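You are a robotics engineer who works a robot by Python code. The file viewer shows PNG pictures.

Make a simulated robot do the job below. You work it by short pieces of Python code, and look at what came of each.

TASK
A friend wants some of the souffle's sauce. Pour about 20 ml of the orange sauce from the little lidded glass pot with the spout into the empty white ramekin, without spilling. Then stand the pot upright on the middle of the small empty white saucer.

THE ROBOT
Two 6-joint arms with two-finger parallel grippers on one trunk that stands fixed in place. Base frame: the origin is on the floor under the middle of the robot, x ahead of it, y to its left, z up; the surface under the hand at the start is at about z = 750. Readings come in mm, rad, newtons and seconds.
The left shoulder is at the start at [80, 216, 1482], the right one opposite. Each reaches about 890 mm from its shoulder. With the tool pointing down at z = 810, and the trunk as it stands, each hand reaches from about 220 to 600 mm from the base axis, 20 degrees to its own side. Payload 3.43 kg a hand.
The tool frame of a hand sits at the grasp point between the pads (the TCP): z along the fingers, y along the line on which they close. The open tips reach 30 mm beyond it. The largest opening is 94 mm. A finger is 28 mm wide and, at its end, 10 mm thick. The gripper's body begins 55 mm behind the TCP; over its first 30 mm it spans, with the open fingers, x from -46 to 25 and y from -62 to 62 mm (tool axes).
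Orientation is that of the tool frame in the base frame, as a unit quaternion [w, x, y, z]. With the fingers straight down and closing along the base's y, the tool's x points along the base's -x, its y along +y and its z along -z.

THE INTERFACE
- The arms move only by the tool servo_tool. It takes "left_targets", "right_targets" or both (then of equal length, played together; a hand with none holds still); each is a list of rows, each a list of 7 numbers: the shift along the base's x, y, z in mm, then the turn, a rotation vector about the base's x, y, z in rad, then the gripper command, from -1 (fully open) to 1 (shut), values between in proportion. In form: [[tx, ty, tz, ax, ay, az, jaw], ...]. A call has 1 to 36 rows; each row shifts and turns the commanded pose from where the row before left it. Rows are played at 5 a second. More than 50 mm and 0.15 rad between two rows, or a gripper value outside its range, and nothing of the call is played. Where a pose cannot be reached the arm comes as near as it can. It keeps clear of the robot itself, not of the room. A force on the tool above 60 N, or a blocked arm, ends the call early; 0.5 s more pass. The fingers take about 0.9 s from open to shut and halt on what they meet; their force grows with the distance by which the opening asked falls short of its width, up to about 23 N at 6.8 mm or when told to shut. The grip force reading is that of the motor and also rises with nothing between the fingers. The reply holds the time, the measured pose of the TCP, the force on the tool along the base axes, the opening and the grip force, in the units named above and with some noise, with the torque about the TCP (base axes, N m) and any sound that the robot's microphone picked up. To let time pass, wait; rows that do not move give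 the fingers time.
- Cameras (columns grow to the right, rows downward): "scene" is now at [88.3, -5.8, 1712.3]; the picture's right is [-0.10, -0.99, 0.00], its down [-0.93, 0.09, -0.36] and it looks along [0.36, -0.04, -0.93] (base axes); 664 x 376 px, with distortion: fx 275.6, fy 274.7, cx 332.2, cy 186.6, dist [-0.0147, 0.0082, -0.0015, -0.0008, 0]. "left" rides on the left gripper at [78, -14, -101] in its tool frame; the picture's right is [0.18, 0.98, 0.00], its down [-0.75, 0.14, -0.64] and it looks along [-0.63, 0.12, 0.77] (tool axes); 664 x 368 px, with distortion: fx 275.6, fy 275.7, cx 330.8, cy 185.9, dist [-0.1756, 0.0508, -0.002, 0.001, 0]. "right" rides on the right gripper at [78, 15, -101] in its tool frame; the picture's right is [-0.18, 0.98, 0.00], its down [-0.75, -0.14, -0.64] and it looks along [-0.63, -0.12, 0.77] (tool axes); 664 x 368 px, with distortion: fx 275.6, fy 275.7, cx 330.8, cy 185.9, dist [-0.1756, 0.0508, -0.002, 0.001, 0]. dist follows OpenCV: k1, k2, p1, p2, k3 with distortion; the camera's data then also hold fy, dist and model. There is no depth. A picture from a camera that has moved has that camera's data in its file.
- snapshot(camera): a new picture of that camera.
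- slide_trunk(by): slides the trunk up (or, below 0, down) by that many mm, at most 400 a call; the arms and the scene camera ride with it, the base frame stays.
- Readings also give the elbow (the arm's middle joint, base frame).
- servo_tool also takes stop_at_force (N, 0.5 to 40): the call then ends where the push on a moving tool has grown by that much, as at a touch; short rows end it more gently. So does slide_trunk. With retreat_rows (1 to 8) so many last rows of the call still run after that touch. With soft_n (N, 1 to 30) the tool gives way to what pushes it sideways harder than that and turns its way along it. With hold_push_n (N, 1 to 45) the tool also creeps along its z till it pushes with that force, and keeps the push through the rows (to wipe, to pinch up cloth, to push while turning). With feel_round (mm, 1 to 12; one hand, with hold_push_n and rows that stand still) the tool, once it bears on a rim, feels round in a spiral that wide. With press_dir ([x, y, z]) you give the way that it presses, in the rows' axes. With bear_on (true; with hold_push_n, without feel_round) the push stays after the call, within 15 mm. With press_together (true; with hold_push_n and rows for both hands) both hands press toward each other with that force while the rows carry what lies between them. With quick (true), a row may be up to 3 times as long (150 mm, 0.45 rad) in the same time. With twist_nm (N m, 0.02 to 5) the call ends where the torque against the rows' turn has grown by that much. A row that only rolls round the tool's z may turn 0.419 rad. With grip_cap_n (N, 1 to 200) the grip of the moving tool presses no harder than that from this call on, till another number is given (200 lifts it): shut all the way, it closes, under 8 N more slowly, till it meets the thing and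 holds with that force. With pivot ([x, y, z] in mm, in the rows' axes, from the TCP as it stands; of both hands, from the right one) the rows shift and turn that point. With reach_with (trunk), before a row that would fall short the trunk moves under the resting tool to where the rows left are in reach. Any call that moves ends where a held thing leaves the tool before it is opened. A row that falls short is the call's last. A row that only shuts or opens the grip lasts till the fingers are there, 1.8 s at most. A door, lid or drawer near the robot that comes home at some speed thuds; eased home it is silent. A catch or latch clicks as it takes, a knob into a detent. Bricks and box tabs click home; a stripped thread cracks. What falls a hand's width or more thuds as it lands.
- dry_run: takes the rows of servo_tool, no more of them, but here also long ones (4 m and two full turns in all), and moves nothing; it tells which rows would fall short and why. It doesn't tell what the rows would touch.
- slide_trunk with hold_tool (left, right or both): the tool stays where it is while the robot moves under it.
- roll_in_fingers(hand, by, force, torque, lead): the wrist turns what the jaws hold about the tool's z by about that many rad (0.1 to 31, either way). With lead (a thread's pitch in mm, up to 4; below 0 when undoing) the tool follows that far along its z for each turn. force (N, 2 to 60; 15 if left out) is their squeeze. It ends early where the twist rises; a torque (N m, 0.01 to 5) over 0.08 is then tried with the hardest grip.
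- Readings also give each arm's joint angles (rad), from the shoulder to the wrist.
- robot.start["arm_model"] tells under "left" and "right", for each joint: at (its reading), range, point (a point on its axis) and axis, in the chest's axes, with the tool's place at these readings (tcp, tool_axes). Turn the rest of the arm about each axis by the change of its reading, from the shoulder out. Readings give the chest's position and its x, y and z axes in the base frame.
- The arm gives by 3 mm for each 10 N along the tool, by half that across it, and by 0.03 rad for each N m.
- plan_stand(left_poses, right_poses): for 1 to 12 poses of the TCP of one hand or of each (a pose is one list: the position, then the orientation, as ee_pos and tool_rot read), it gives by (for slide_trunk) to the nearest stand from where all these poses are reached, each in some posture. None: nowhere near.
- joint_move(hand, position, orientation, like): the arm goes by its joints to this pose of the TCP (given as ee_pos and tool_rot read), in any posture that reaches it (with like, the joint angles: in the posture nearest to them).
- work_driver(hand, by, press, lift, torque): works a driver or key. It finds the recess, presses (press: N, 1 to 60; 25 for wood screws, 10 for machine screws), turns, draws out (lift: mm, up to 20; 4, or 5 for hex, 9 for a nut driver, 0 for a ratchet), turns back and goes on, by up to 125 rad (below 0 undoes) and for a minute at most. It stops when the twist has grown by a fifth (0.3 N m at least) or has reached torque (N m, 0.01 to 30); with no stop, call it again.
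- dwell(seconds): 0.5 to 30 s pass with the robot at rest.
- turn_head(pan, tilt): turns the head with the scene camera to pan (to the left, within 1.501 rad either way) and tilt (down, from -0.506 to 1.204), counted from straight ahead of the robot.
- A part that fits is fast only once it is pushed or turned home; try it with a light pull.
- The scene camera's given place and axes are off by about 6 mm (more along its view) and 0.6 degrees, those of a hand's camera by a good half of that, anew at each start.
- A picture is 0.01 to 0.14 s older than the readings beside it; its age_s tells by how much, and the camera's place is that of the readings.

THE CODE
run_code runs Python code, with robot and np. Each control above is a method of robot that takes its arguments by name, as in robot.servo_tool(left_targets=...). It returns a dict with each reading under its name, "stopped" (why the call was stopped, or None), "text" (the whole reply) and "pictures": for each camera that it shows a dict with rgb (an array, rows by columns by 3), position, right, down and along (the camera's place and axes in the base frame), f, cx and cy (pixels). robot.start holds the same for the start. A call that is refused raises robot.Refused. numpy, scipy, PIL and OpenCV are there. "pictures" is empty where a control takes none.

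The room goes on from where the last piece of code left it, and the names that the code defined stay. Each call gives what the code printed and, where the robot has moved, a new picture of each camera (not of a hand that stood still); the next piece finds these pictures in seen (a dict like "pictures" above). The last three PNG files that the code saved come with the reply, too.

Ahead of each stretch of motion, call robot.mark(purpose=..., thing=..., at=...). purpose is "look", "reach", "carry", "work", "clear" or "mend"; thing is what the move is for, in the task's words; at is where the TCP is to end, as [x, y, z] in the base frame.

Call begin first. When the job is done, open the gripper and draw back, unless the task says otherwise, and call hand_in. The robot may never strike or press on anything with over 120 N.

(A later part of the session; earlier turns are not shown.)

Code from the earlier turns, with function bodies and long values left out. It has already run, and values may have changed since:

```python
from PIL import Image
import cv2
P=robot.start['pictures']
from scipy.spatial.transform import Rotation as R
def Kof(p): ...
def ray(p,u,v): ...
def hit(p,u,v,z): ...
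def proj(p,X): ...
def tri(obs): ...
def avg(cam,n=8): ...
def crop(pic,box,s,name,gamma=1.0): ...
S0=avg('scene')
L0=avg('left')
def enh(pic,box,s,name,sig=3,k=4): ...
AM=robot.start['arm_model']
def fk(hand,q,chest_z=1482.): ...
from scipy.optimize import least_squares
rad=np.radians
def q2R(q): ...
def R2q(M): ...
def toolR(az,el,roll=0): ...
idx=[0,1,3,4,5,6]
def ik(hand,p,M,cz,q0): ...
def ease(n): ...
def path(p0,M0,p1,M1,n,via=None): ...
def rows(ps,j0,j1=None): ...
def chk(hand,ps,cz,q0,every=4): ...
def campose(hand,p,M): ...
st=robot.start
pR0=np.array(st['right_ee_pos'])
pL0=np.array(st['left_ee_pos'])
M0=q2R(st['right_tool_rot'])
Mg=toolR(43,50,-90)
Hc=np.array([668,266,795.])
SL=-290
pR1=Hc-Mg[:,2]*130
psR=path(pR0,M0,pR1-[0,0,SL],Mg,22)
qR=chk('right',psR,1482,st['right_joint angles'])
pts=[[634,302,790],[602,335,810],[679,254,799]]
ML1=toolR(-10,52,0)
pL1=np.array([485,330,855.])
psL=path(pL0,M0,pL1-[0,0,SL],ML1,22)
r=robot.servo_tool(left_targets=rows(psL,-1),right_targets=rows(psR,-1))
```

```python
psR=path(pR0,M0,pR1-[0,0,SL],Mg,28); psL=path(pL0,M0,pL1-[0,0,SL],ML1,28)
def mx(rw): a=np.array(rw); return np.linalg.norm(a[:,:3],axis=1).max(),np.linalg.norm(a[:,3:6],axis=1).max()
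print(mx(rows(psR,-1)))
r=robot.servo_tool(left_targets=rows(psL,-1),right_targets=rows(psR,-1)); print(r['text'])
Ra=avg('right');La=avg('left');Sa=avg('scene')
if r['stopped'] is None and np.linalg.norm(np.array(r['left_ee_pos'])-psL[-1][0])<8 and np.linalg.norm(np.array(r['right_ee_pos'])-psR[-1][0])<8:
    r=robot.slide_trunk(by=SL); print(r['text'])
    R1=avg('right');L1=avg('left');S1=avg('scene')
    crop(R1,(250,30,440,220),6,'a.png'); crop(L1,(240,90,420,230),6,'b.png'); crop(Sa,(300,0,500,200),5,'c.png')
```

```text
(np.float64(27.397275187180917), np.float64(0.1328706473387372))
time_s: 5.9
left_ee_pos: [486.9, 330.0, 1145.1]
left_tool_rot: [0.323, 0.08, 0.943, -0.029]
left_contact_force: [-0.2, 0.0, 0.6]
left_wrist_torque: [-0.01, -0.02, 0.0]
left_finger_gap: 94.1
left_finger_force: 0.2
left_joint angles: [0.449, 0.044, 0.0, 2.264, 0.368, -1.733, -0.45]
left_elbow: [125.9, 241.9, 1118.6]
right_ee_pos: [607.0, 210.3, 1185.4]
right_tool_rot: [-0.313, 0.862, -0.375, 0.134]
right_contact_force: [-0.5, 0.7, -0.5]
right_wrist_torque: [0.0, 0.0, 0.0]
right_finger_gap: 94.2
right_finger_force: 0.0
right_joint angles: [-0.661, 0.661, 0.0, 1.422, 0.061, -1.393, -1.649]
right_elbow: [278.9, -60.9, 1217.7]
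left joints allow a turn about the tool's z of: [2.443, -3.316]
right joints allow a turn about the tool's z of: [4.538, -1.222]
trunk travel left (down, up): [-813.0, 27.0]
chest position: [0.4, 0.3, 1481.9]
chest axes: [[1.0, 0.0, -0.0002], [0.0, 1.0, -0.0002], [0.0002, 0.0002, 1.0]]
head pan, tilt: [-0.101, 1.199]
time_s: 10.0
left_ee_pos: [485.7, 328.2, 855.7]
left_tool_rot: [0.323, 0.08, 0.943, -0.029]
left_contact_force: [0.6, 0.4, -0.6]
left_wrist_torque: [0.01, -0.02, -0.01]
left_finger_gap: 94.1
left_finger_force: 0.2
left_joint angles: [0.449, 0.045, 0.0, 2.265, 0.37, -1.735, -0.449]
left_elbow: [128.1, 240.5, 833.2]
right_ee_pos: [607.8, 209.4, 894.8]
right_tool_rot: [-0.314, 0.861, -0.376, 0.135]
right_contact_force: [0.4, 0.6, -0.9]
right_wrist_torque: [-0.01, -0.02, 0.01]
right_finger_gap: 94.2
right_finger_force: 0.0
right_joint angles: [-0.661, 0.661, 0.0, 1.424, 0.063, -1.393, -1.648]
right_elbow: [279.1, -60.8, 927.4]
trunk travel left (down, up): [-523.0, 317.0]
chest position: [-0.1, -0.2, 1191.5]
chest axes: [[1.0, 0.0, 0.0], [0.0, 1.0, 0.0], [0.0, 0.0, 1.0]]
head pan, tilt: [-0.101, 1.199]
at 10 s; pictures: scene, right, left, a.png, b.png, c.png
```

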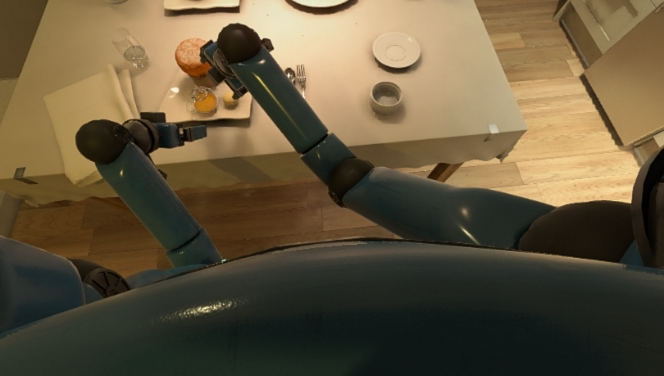

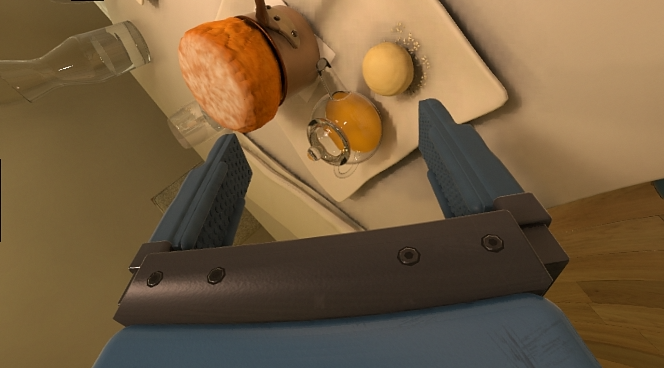

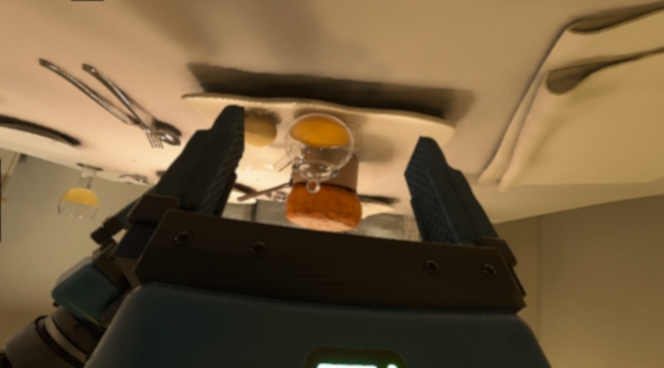

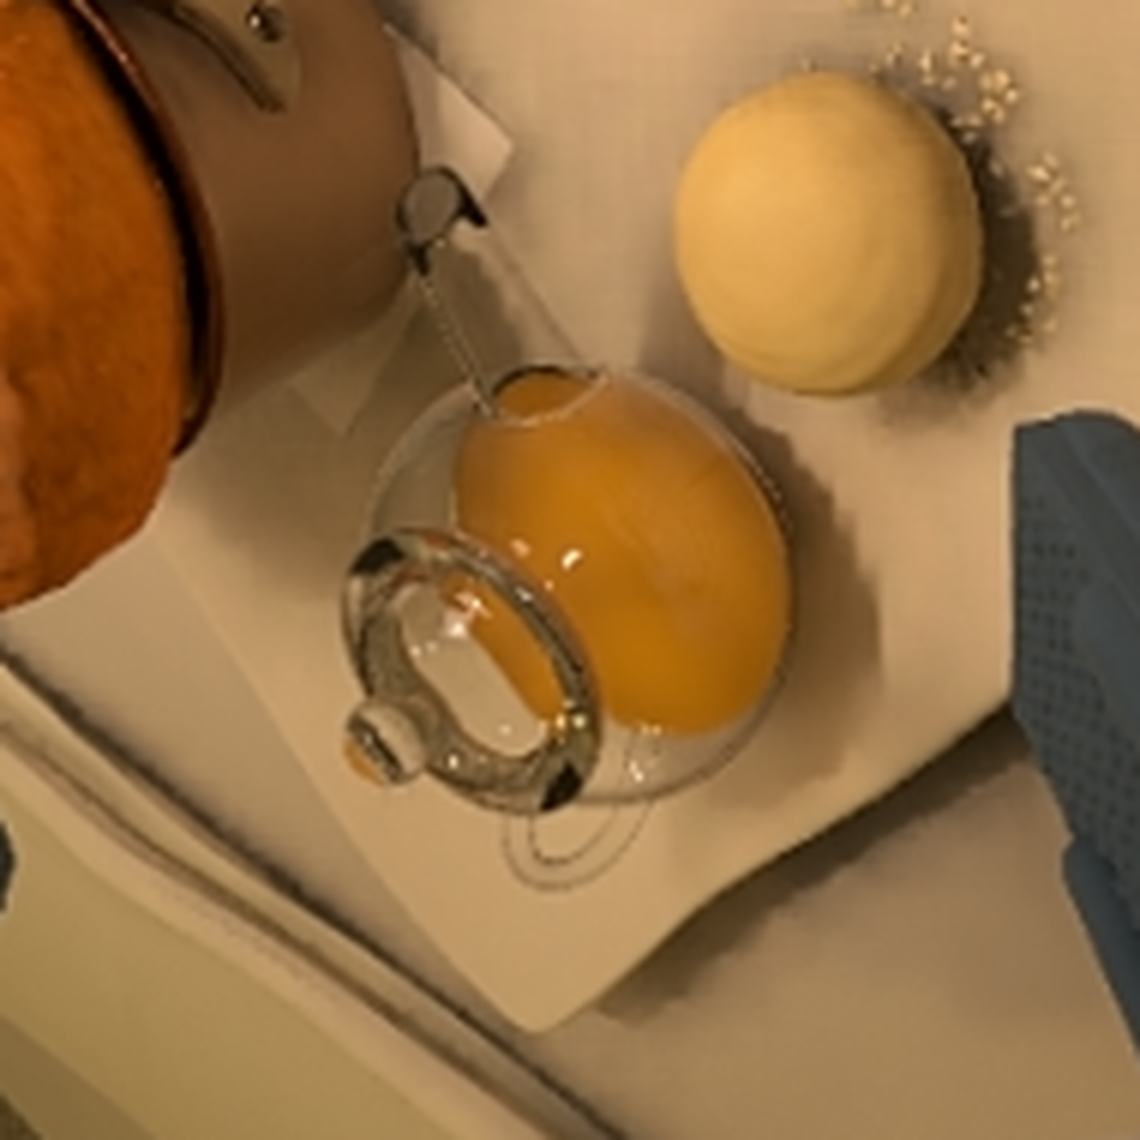

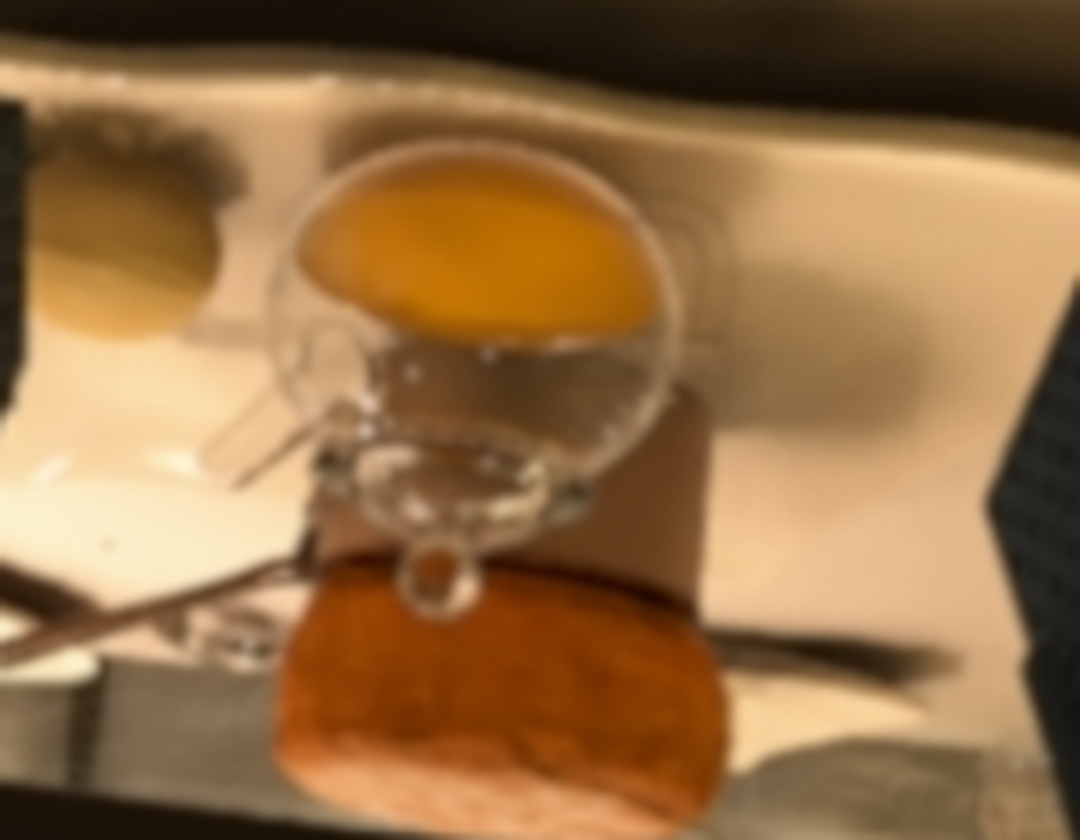

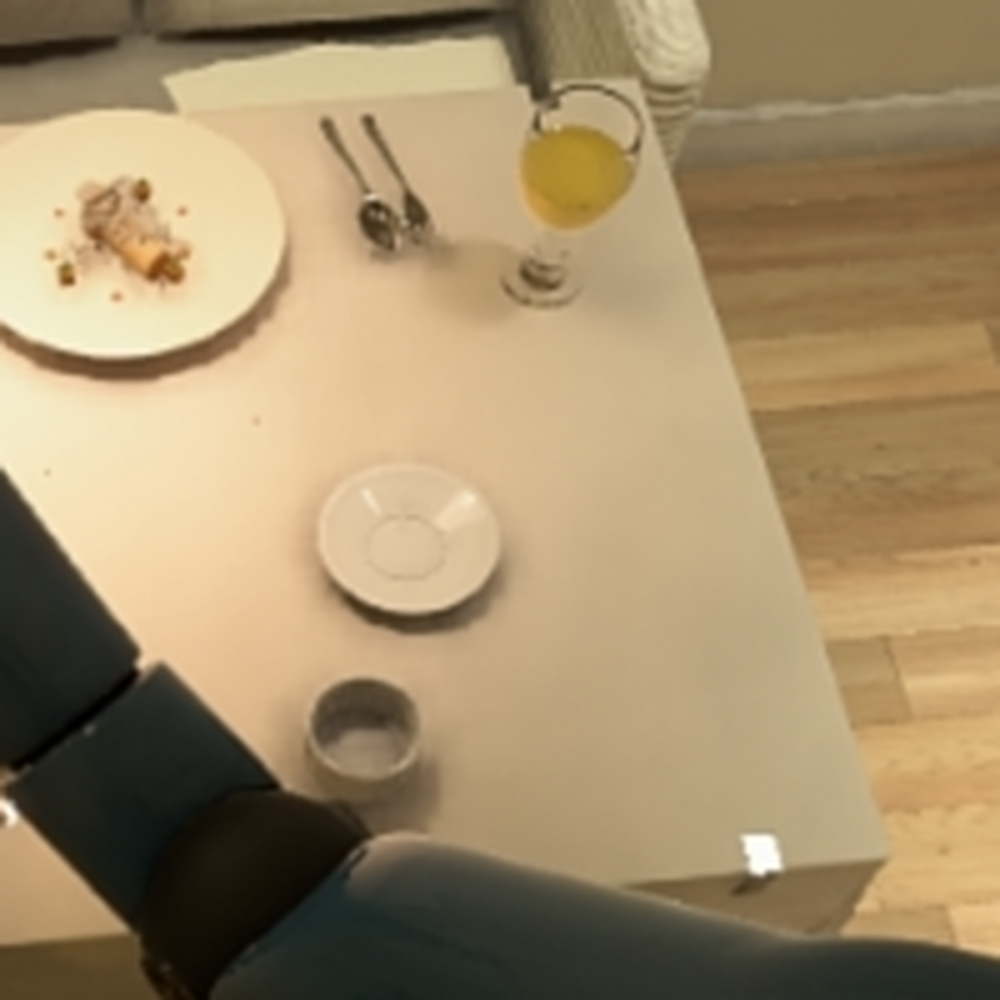

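```python
def c2p(box,s,x,y): return box[0]+(x+0.5)/s-0.5, box[1]+(y+0.5)/s-0.5
bR=((250,30),6); bL=((240,90),6)
def two(a,b): return tri([(R1,*c2p(*bR,*a)),(L1,*c2p(*bL,*b))])
print('knob',two((385,742),(440,578)))
print('spout tip',two((432,207),(215,470)))
print('spout base',two((548,393),(335,365)))
print('body',two((580,585),(478,325)))
print('rim',two((472,670),(452,480)))
print('ball',two((828,232),(118,243)))
def upview(p,target,half,N=1000,gamma=1.0):
    o=np.array(p['position']); a=np.array(target,float)-o; D=np.linalg.norm(a); a/=D
    rt=np.cross(a,[0,0,1.]); rt/=np.linalg.norm(rt); dn=np.cross(a,rt); f=N/2/half*D
    g=(np.arange(N)-N/2)/f; X,Y=np.meshgrid(g,g)
    W=o+(a+X[...,None]*rt+Y[...,None]*dn).reshape(-1,3)*D
    uv=fproj(p,W).reshape(N,N,2).astype(np.float32)
    im=cv2.remap(p['rgb'].astype(np.float32),uv[...,0],uv[...,1],cv2.INTER_LANCZOS4)
    return dict(rgb=255*(np.clip(im,0,255)/255)**gamma,position=o,right=rt,down=dn,along=a,f=f,fy=f,cx=N/2,cy=N/2,dist=np.zeros(5))
def fproj(p,X):
    X=np.atleast_2d(np.array(X,float))-np.array(p['position']); z=X@np.array(p['along']); x=X@np.array(p['right'])/z; y=X@np.array(p['down'])/z
    k1,k2,p1,p2,k3=p['dist']; r2=x*x+y*y; c=1+k1*r2+k2*r2*r2
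    return np.stack([p['f']*(x*c+2*p1*x*y+p2*(r2+2*x*x))+p['cx'],p['fy']*(y*c+p1*(r2+2*y*y)+2*p2*x*y)+p['cy']],1)
def save(p,name,curves=(),col=(0,255,0)):
    im=np.ascontiguousarray(np.clip(p['rgb'],0,255).astype('uint8'))
    for c in curves:
        for u,v in fproj(p,c):
            if abs(u)<5000 and abs(v)<5000: cv2.circle(im,(int(round(u)),int(round(v))),1,col,-1)
    Image.fromarray(im).save(name)
VR=upview(R1,[640,292,790],70,gamma=.8);VL=upview(L1,[640,292,790],70);VS=upview(S1,[640,292,790],90)
save(VR,'a.png');save(VL,'b.png');save(VS,'c.png')
```

```text
knob (array([633.957, 307.006, 830.423]), [3.0, 3.0])
spout tip (array([678.799, 253.544, 802.693]), [2.3, 2.3])
spout base (array([656.026, 279.097, 785.88 ]), [2.1, 2.1])
body (array([634.392, 307.198, 783.175]), [1.7, 1.7])
rim (array([634.343, 306.2  , 811.837]), [1.7, 1.7])
ball (array([641.553, 236.884, 769.867]), [0.9, 0.9])
at 10 s; pictures: a.png, b.png, c.png
```

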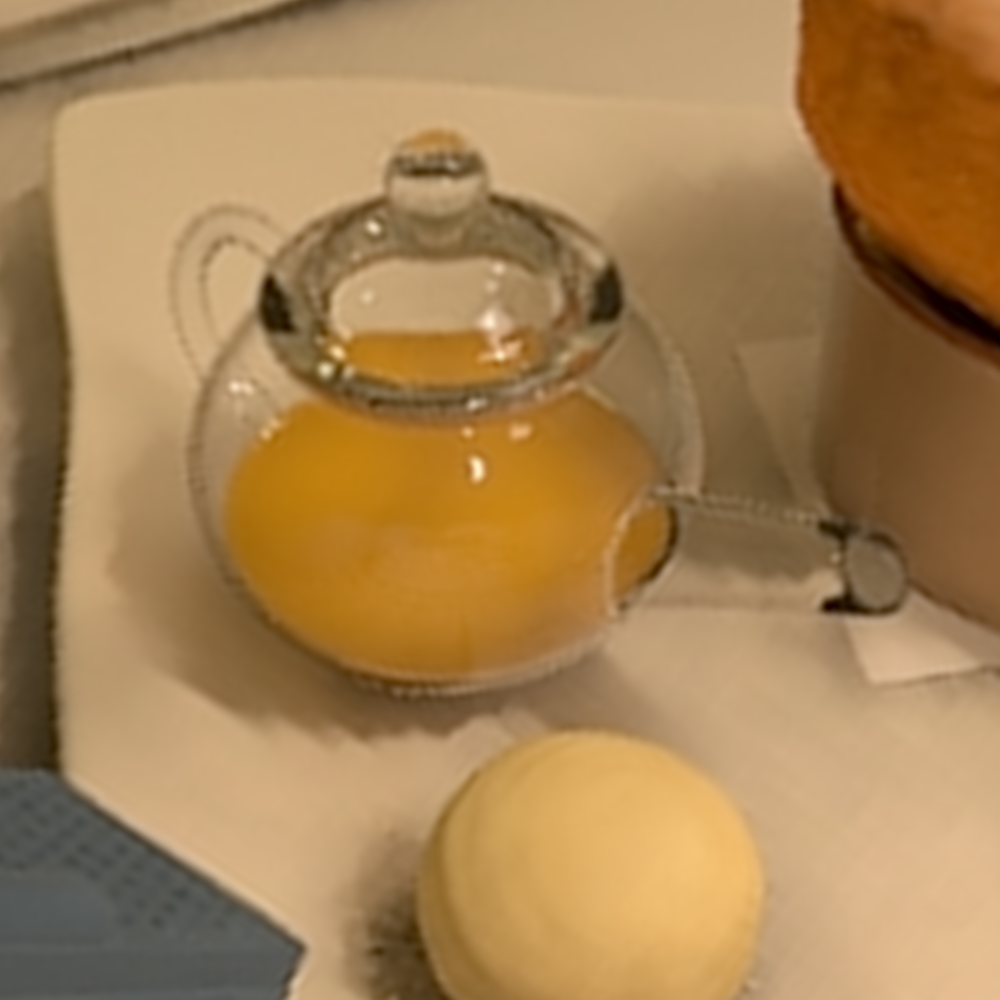

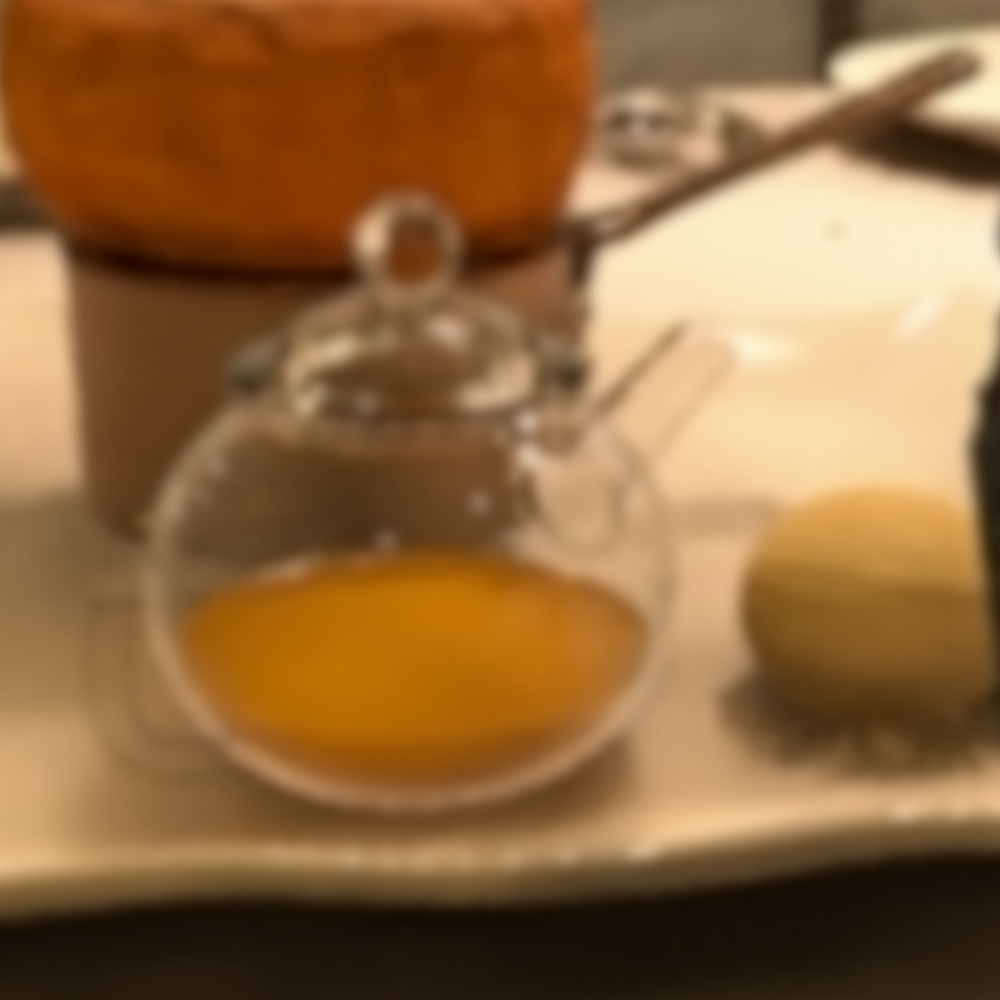

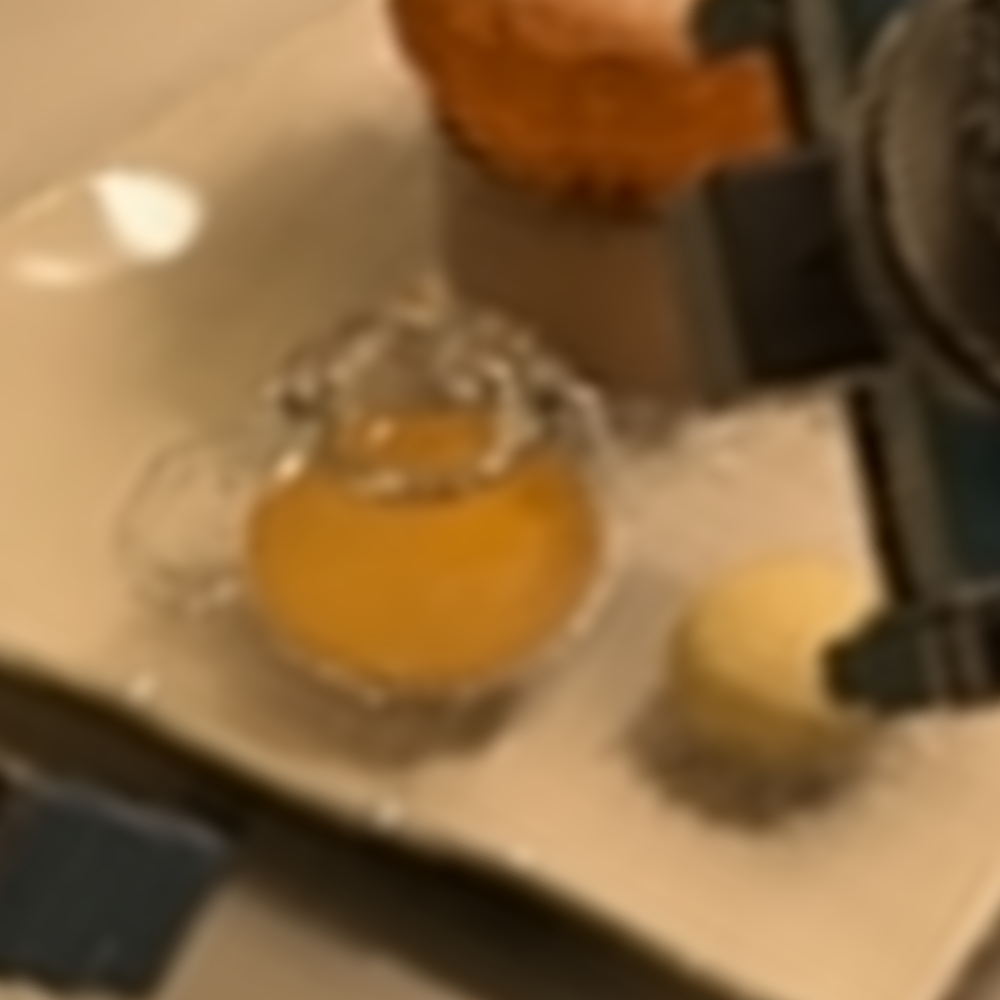

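```python
C0=np.array([634.3,306.5,784.])
def planeview(p,O,ex,ey,half,N=900,gamma=1,grid=10,contrast=1):
    g=(np.arange(N)-N/2)/N*2*half; X,Y=np.meshgrid(g,-g)
    W=(np.array(O,float)+X[...,None]*ex+Y[...,None]*ey).reshape(-1,3)
    uv=fproj(p,W).reshape(N,N,2).astype(np.float32)
    im=cv2.remap(p['rgb'].astype(np.float32),uv[...,0],uv[...,1],cv2.INTER_LANCZOS4)
    if contrast!=1:
        b=cv2.GaussianBlur(im,(0,0),N/40); im=b+contrast*(im-b)
    im=np.ascontiguousarray((255*(np.clip(im,0,255)/255)**gamma).astype('uint8'))
    if grid:
        ks=np.arange(-(half//grid),half//grid+1)*grid
        for a in ks:
            for b in ks: cv2.circle(im,(int(N/2+a*N/2/half),int(N/2-b*N/2/half)),2,(0,0,255),-1)
            cv2.putText(im,str(int(a)),(int(N/2+a*N/2/half)-10,N-5),0,.4,(0,0,255)); cv2.putText(im,str(int(a)),(2,int(N/2-a*N/2/half)),0,.4,(0,0,255))
    return im
def dirv(a): return np.array([np.cos(rad(a)),np.sin(rad(a)),0])
Z=np.array([0,0,1.])
ims=[planeview(p,C0,dirv(-50.5),Z,80,800,contrast=2.5) for p in (R1,L1,S1,Ra)]
Image.fromarray(np.hstack(ims[:2])).save('a.png');Image.fromarray(np.hstack(ims[2:])).save('b.png')
Image.fromarray(np.hstack([planeview(p,C0,dirv(-50.5),dirv(39.5),120,800,contrast=2) for p in (Ra,La)])).save('c.png')
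```

```text
at 10 s; pictures: a.png, b.png, c.png
```

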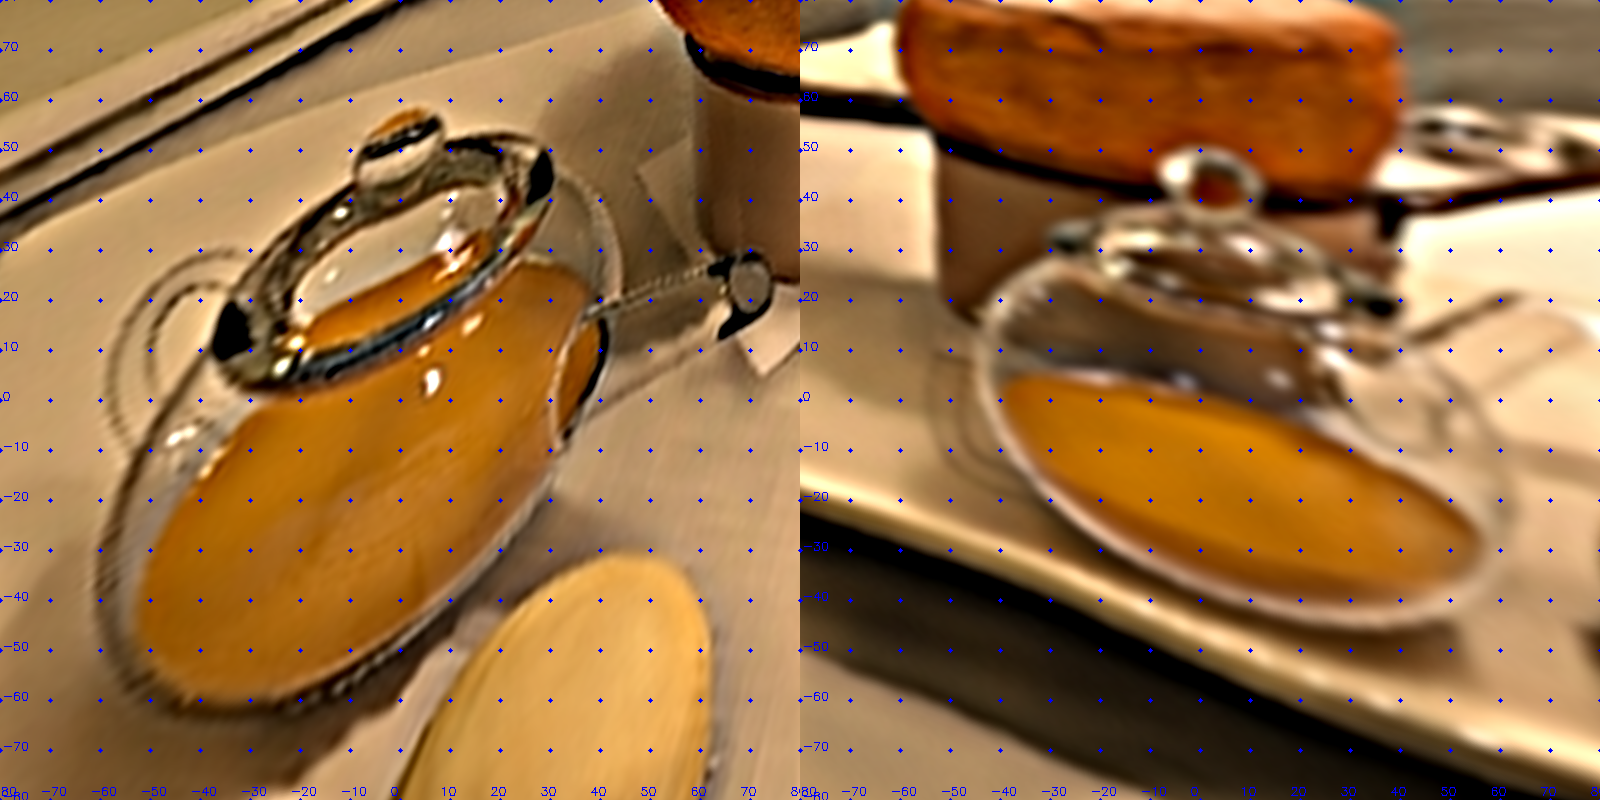

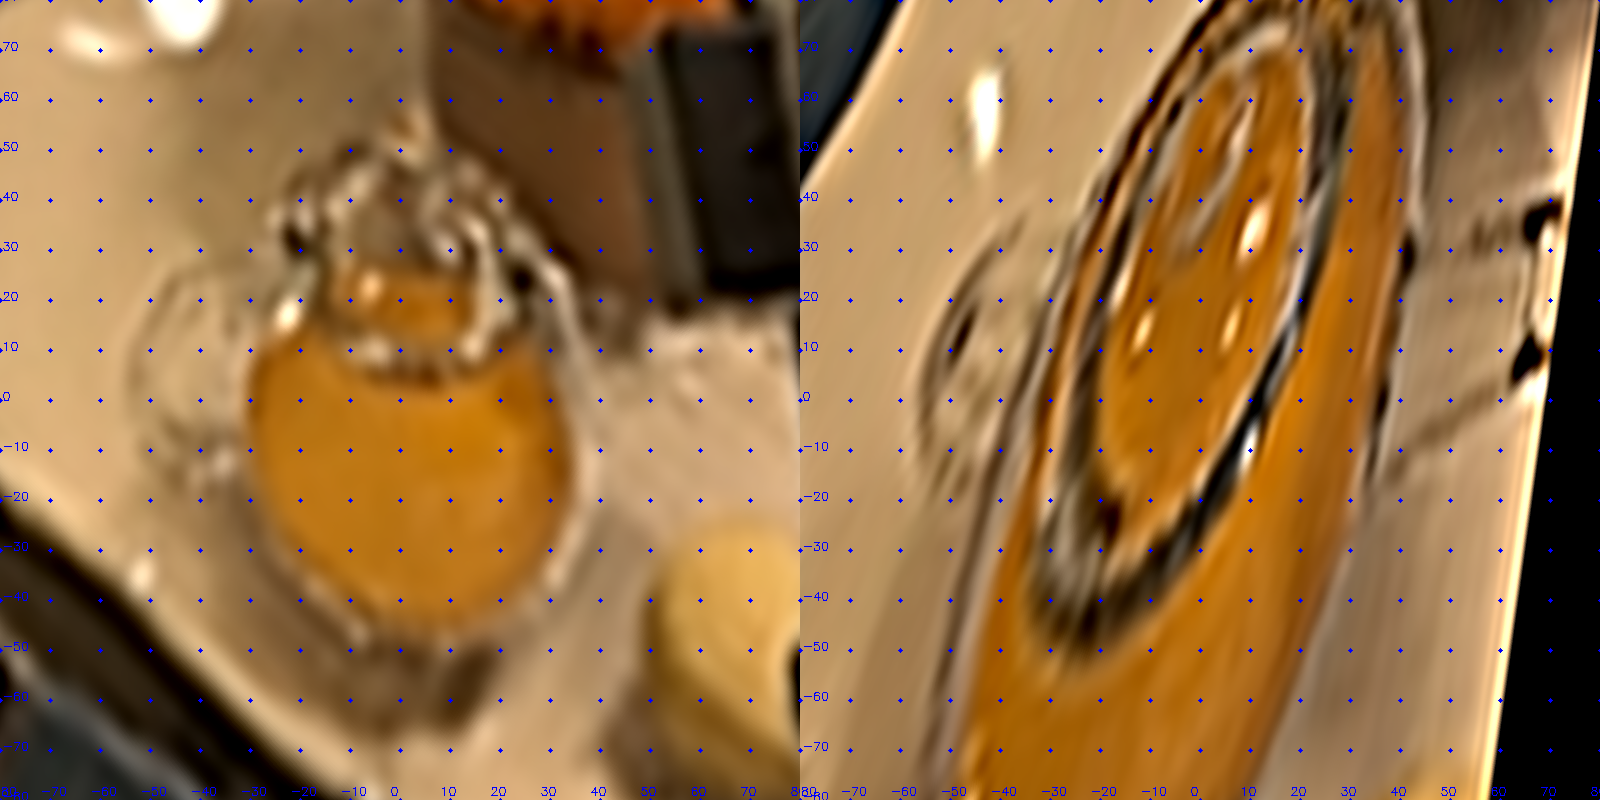

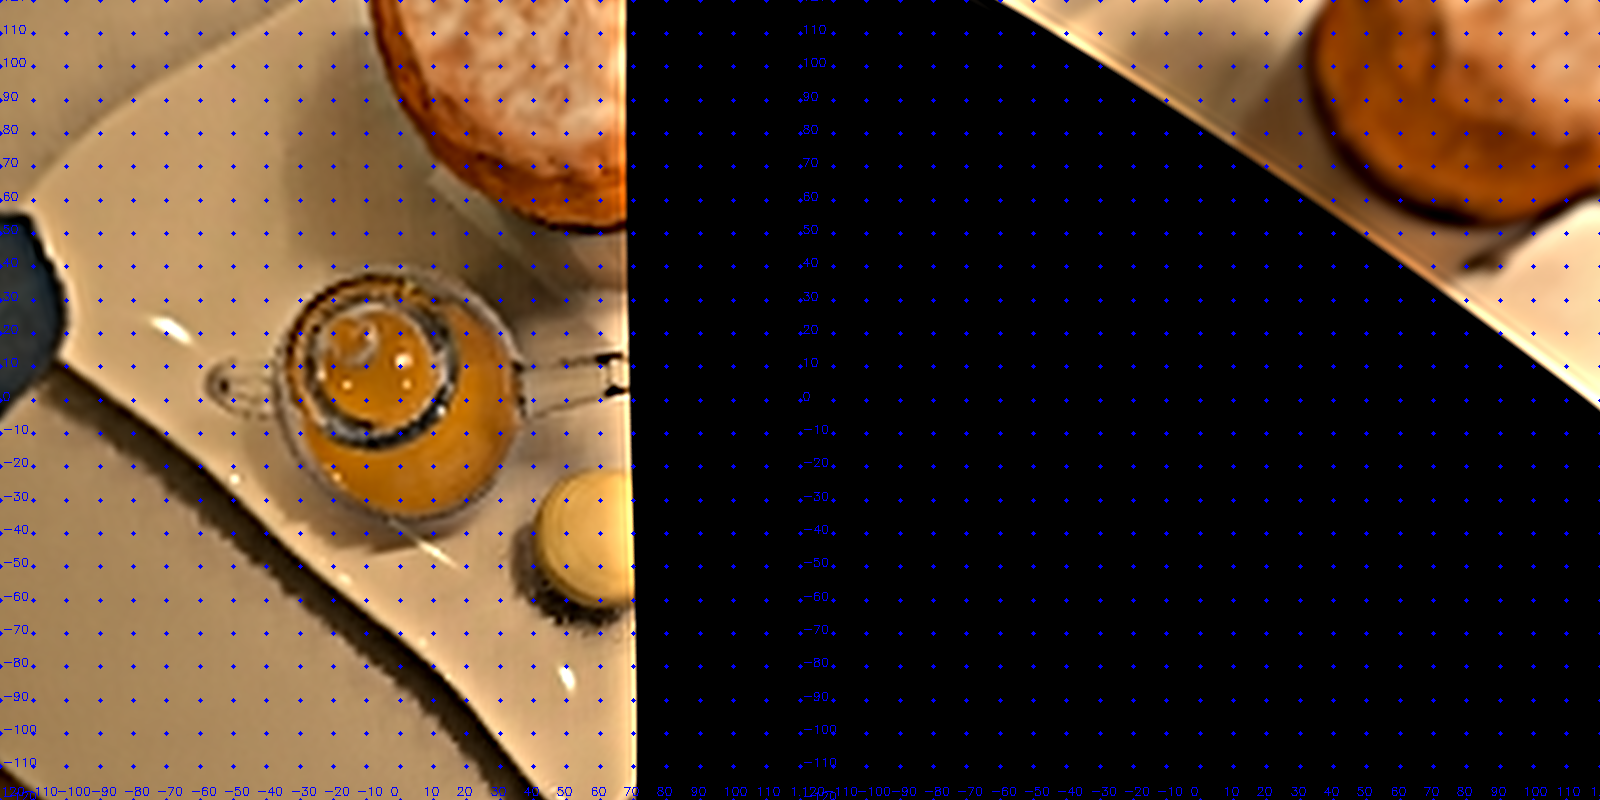

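```python
def pose(r,h): return np.array(r[h+'_ee_pos'],float),q2R(r[h+'_tool_rot'])
r1=r
pl,Ml=pose(r1,'left');pr,Mr=pose(r1,'right')
ims=[planeview(L1,pl+Ml[:,1]*s*47,Ml[:,2],-Ml[:,0],50,600,gamma=.5,contrast=2) for s in(-1,1)]
ims2=[planeview(R1,pr+Mr[:,1]*s*47,Mr[:,2],-Mr[:,0],50,600,gamma=.6,contrast=2) for s in(-1,1)]
Image.fromarray(np.vstack([np.hstack(ims),np.hstack(ims2)])).save('a.png')
crop(S1,(120,10,320,170),6,'b.png',.6)
for e in (25,30,35,40):
    Mk=toolR(-50.5,e); tcp=C0-Mk[:,2]*68+Mk[:,0]*(37*np.sin(rad(e))-3*np.cos(rad(e)))
    off=tcp-C0
    q,er=ik('left',tcp,Mk,1192,[.6,.3,0,1.7,1,-1.5,-.5]); print(e,'pick',tcp,q,round(er,1))
    for cz in(1192,1150,1100):
        T=R.from_rotvec([0,0,rad(15)]).as_matrix()
        q,er=ik('left',np.array([772,-277,784])+T@off,T@Mk,cz,[-.6,.8,0,.7,0,-.8,0]); print('   saucer',cz,q,round(er,1))
    for cz in(1192,1250,1300):
        T=R.from_rotvec([0,0,rad(10)]).as_matrix()@R.from_rotvec(dirv(39.5)*rad(55)).as_matrix()
        tip=dirv(-50.5)*69+Z*17
        p=np.array([584,-206,812])+T@(off-tip)
        q,er=ik('left',p,T@Mk,cz,[-.6,.8,0,.7,0,-1.8,0]); print('   pour',cz,p,q,round(er,1))
```

```text
25 pick [591.627 358.267 801.03 ] [ 0.628  0.376  0.     1.37   1.131 -1.59  -1.386] 0.0
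   saucer 1192 [-0.618  0.807  0.     0.624  0.005 -0.297 -0.005] 0.0
   saucer 1150 [-0.618  0.767  0.     0.834  0.004 -0.466 -0.003] 0.0
   saucer 1100 [-0.618  0.766  0.     0.993  0.003 -0.624 -0.003] 0.0
   pour 1192 [ 524.664 -155.322  923.494] [-0.694  0.729  0.     1.512  0.003 -2.007 -0.011] 17.0
   pour 1250 [ 524.664 -155.322  923.494] [-0.694  0.671  0.     1.455  0.003 -1.952 -0.011] 0.0
   pour 1300 [ 524.664 -155.322  923.494] [-0.694  0.617  0.     1.386  0.003 -1.829 -0.012] 0.0
30 pick [591.784 358.076 804.229] [ 0.611  0.383  0.     1.419  1.044 -1.619 -1.331] 0.0
   saucer 1192 [-0.618  0.833  0.     0.635  0.004 -0.421 -0.004] 0.0
   saucer 1150 [-0.618  0.801  0.     0.829  0.003 -0.583 -0.003] 0.0
   saucer 1100 [-0.618  0.806  0.     0.978  0.002 -0.736 -0.002] 0.0
   pour 1192 [ 526.764 -157.116  925.126] [-0.695  0.782  0.     1.4    0.002 -2.007 -0.011] 27.9
   pour 1250 [ 526.764 -157.116  925.126] [-0.695  0.731  0.     1.355  0.001 -1.999 -0.012] 0.0
   pour 1300 [ 526.764 -157.116  925.126] [-0.695  0.68   0.     1.285  0.001 -1.877 -0.012] 0.0
35 pick [592.023 357.786 807.632] [ 0.59   0.393  0.     1.462  0.958 -1.654 -1.281] 0.0
   saucer 1192 [-0.618  0.874  0.     0.614  0.003 -0.528 -0.003] 0.0
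   saucer 1150 [-0.618  0.846  0.     0.803  0.002 -0.688 -0.002] 0.0
   saucer 1100 [-0.618  0.854  0.     0.944  0.002 -0.837 -0.002] 0.0
   pour 1192 [ 529.048 -159.066  926.771] [-0.695  0.863  0.     1.235  0.    -2.007 -0.012] 36.7
   pour 1250 [ 529.048 -159.066  926.771] [-0.695  0.794  0.     1.23   0.    -2.007 -0.012] 6.6
   pour 1300 [ 529.048 -159.066  926.771] [-0.695  0.748  0.     1.167  0.    -1.914 -0.012] 0.0
40 pick [592.382 357.351 811.251] [ 0.567  0.407  0.     1.498  0.873 -1.693 -1.237] 0.0
   saucer 1192 [-0.618  0.934  0.     0.554  0.002 -0.615 -0.003] 0.0
   saucer 1150 [-0.618  0.901  0.     0.75   0.002 -0.778 -0.002] 0.0
   saucer 1100 [-0.618  0.911  0.     0.888  0.002 -0.926 -0.002] 0.0
   pour 1192 [ 531.548 -161.202  928.384] [-0.695  1.039  0.     0.887 -0.001 -2.007 -0.012] 40.4
   pour 1250 [ 531.548 -161.202  928.384] [-0.696  0.878  0.     1.06  -0.001 -2.007 -0.012] 12.1
   pour 1300 [ 531.548 -161.202  928.384] [-0.696  0.822  0.     1.028 -0.001 -1.937 -0.012] 0.0
at 10 s; pictures: a.png, b.png
```

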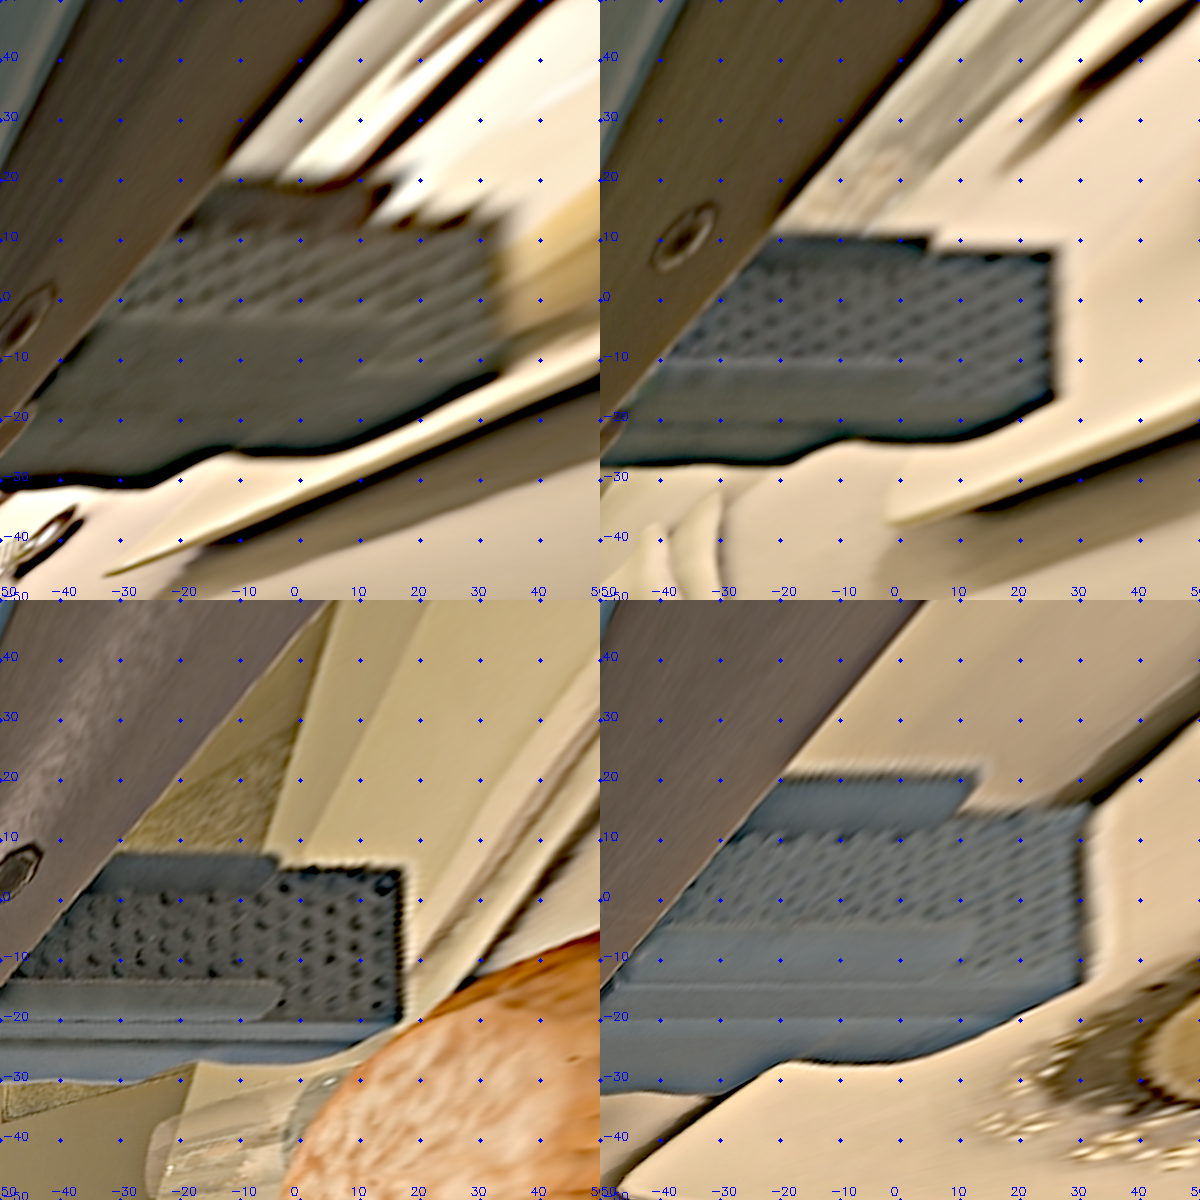

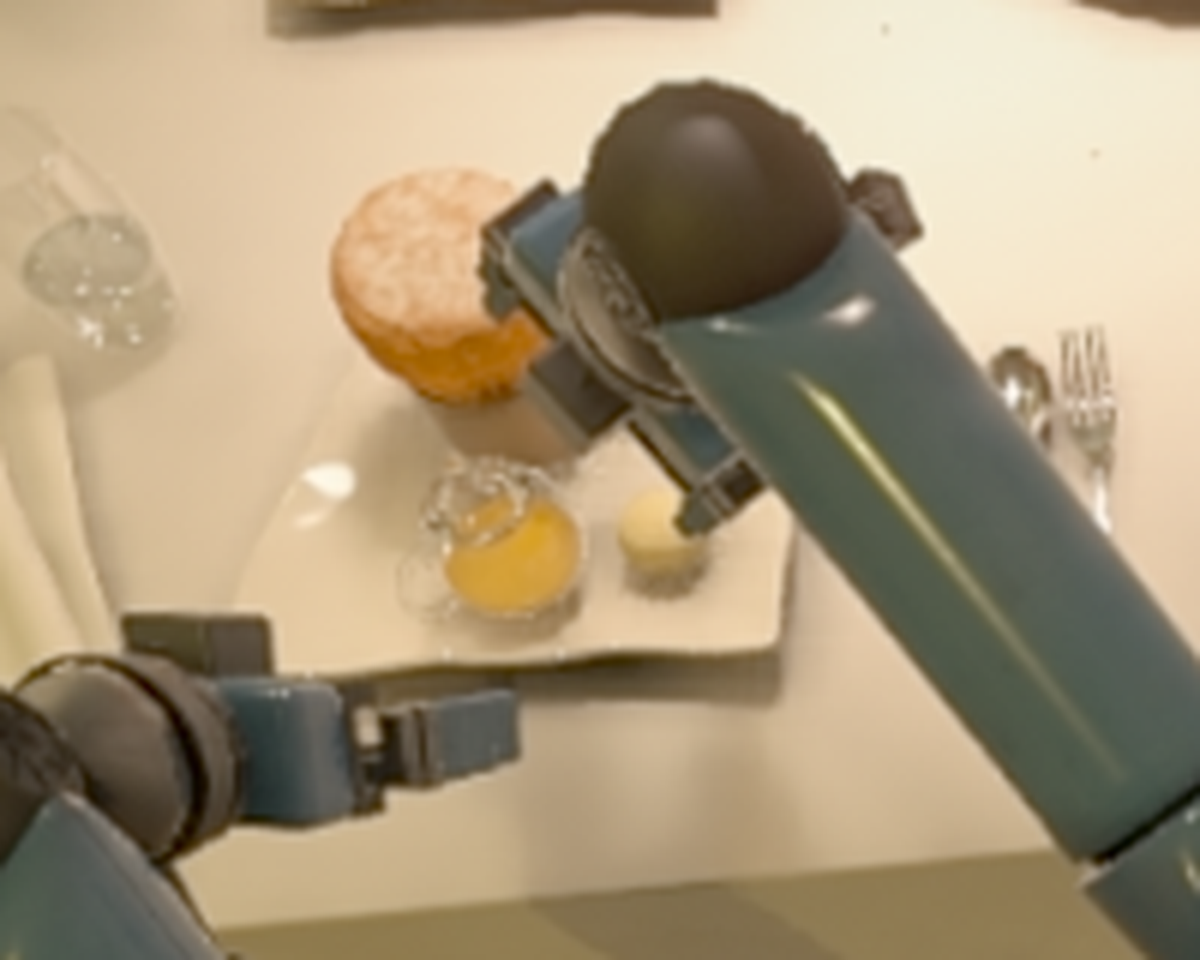

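```python
e=33
Mk=toolR(-50.5,e); tcp=C0-Mk[:,2]*68+Mk[:,0]*(37*np.sin(rad(e))-3*np.cos(rad(e)))
pL2=tcp-Mk[:,2]*45
MR2=toolR(5,38,-90); pR2=np.array([505,205,895.])
psL=path(pL1,ML1,pL2,Mk,14); psR=path(pR1,Mg,pR2,MR2,14)
chk('left',psL,1192,r1['left_joint angles']);chk('right',psR,1192,r1['right_joint angles'])
cp=campose('right',pR2,MR2); print(cp['position'],fproj(cp,[C0,tcp,pL2,C0+dirv(-50.5)*70,C0+Z*50,C0-Z*30]))
print([campose('left',*x)['position'].round() for x in psL[::2]])
JO=1-2*34/94
rl=rows(psL,-1,JO); rr=rows(psR,-1); print(mx(rl),mx(rr))
print(robot.dry_run(left_targets=rl,right_targets=rr)['text'])
```

```text
0 [485. 330. 855.] [ 0.45  0.04  0.    2.26  0.37 -1.73 -0.46] 0.0 elb [126. 238. 832.] wr [ 361.  352. 1017.]
4 [501. 341. 850.] [ 0.52  0.08  0.    2.16  0.53 -1.7  -0.61] 0.0 elb [137. 249. 834.] wr [ 372.  384. 1004.]
8 [536. 365. 840.] [ 0.63  0.22  0.    1.87  0.82 -1.69 -0.95] 0.0 elb [173. 284. 847.] wr [409. 457. 973.]
12 [564. 384. 832.] [ 0.67  0.37  0.    1.56  1.   -1.73 -1.23] 0.0 elb [209. 319. 868.] wr [452. 512. 946.]
14 [568. 387. 831.] [ 0.68  0.4   0.    1.51  1.02 -1.74 -1.28] 0.0 elb [215. 324. 872.] wr [459. 520. 942.]
0 [607. 209. 895.] [-0.66  0.66  0.    1.43  0.06 -1.39 -1.65] 0.0 elb [278. -62. 928.] wr [ 511.  119. 1052.]
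4 [588. 208. 895.] [-0.72  0.6   0.    1.52 -0.07 -1.38 -1.5 ] 0.0 elb [256. -62. 913.] wr [ 475.  129. 1046.]
8 [545. 207. 895.] [-0.86  0.5   0.    1.64 -0.39 -1.41 -1.15] 0.0 elb [215. -59. 892.] wr [ 402.  158. 1034.]
12 [510. 205. 895.] [-0.98  0.47  0.    1.66 -0.64 -1.47 -0.87] 0.0 elb [189. -53. 885.] wr [ 351.  186. 1023.]
14 [505. 205. 895.] [-0.99  0.47  0.    1.66 -0.67 -1.48 -0.83] 0.0 elb [186. -52. 885.] wr [ 344.  191. 1021.]
[423.312 119.555 945.362] [[346.887 142.786]
 [360.291 201.469]
 [360.177 240.153]
 [317.108  89.889]
 [312.576 163.084]
 [365.422 131.915]]
[array([361., 338., 887.]), array([365., 345., 883.]), array([377., 366., 875.]), array([397., 395., 861.]), array([423., 426., 847.]), array([449., 453., 833.]), array([469., 470., 824.]), array([476., 476., 820.])]
(np.float64(11.517050423334842), np.float64(0.08653962441116698)) (np.float64(11.34479403160062), np.float64(0.07725287044578018))
every row is in reach
at 10 s; pictures: scene
```

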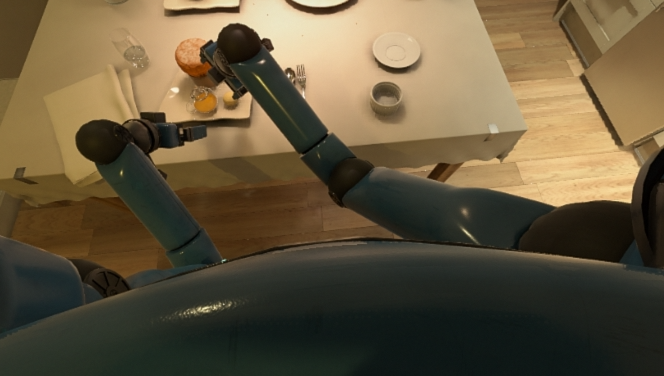

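```python
X=np.array([1.,0,0]);Y=np.array([0,1.,0])
Image.fromarray(np.hstack([planeview(p,[580,520,765],-Y,X,160,800,grid=20,contrast=2,gamma=.8) for p in (L0,S1)])).save('a.png')
Image.fromarray(np.hstack([planeview(L1,[x,500,750],-Y,Z,100,800,grid=10,contrast=2,gamma=.7) for x in (480,530)])).save('b.png')
save(La,'c.png')
```

```text
at 10 s; pictures: a.png, b.png, c.png
```

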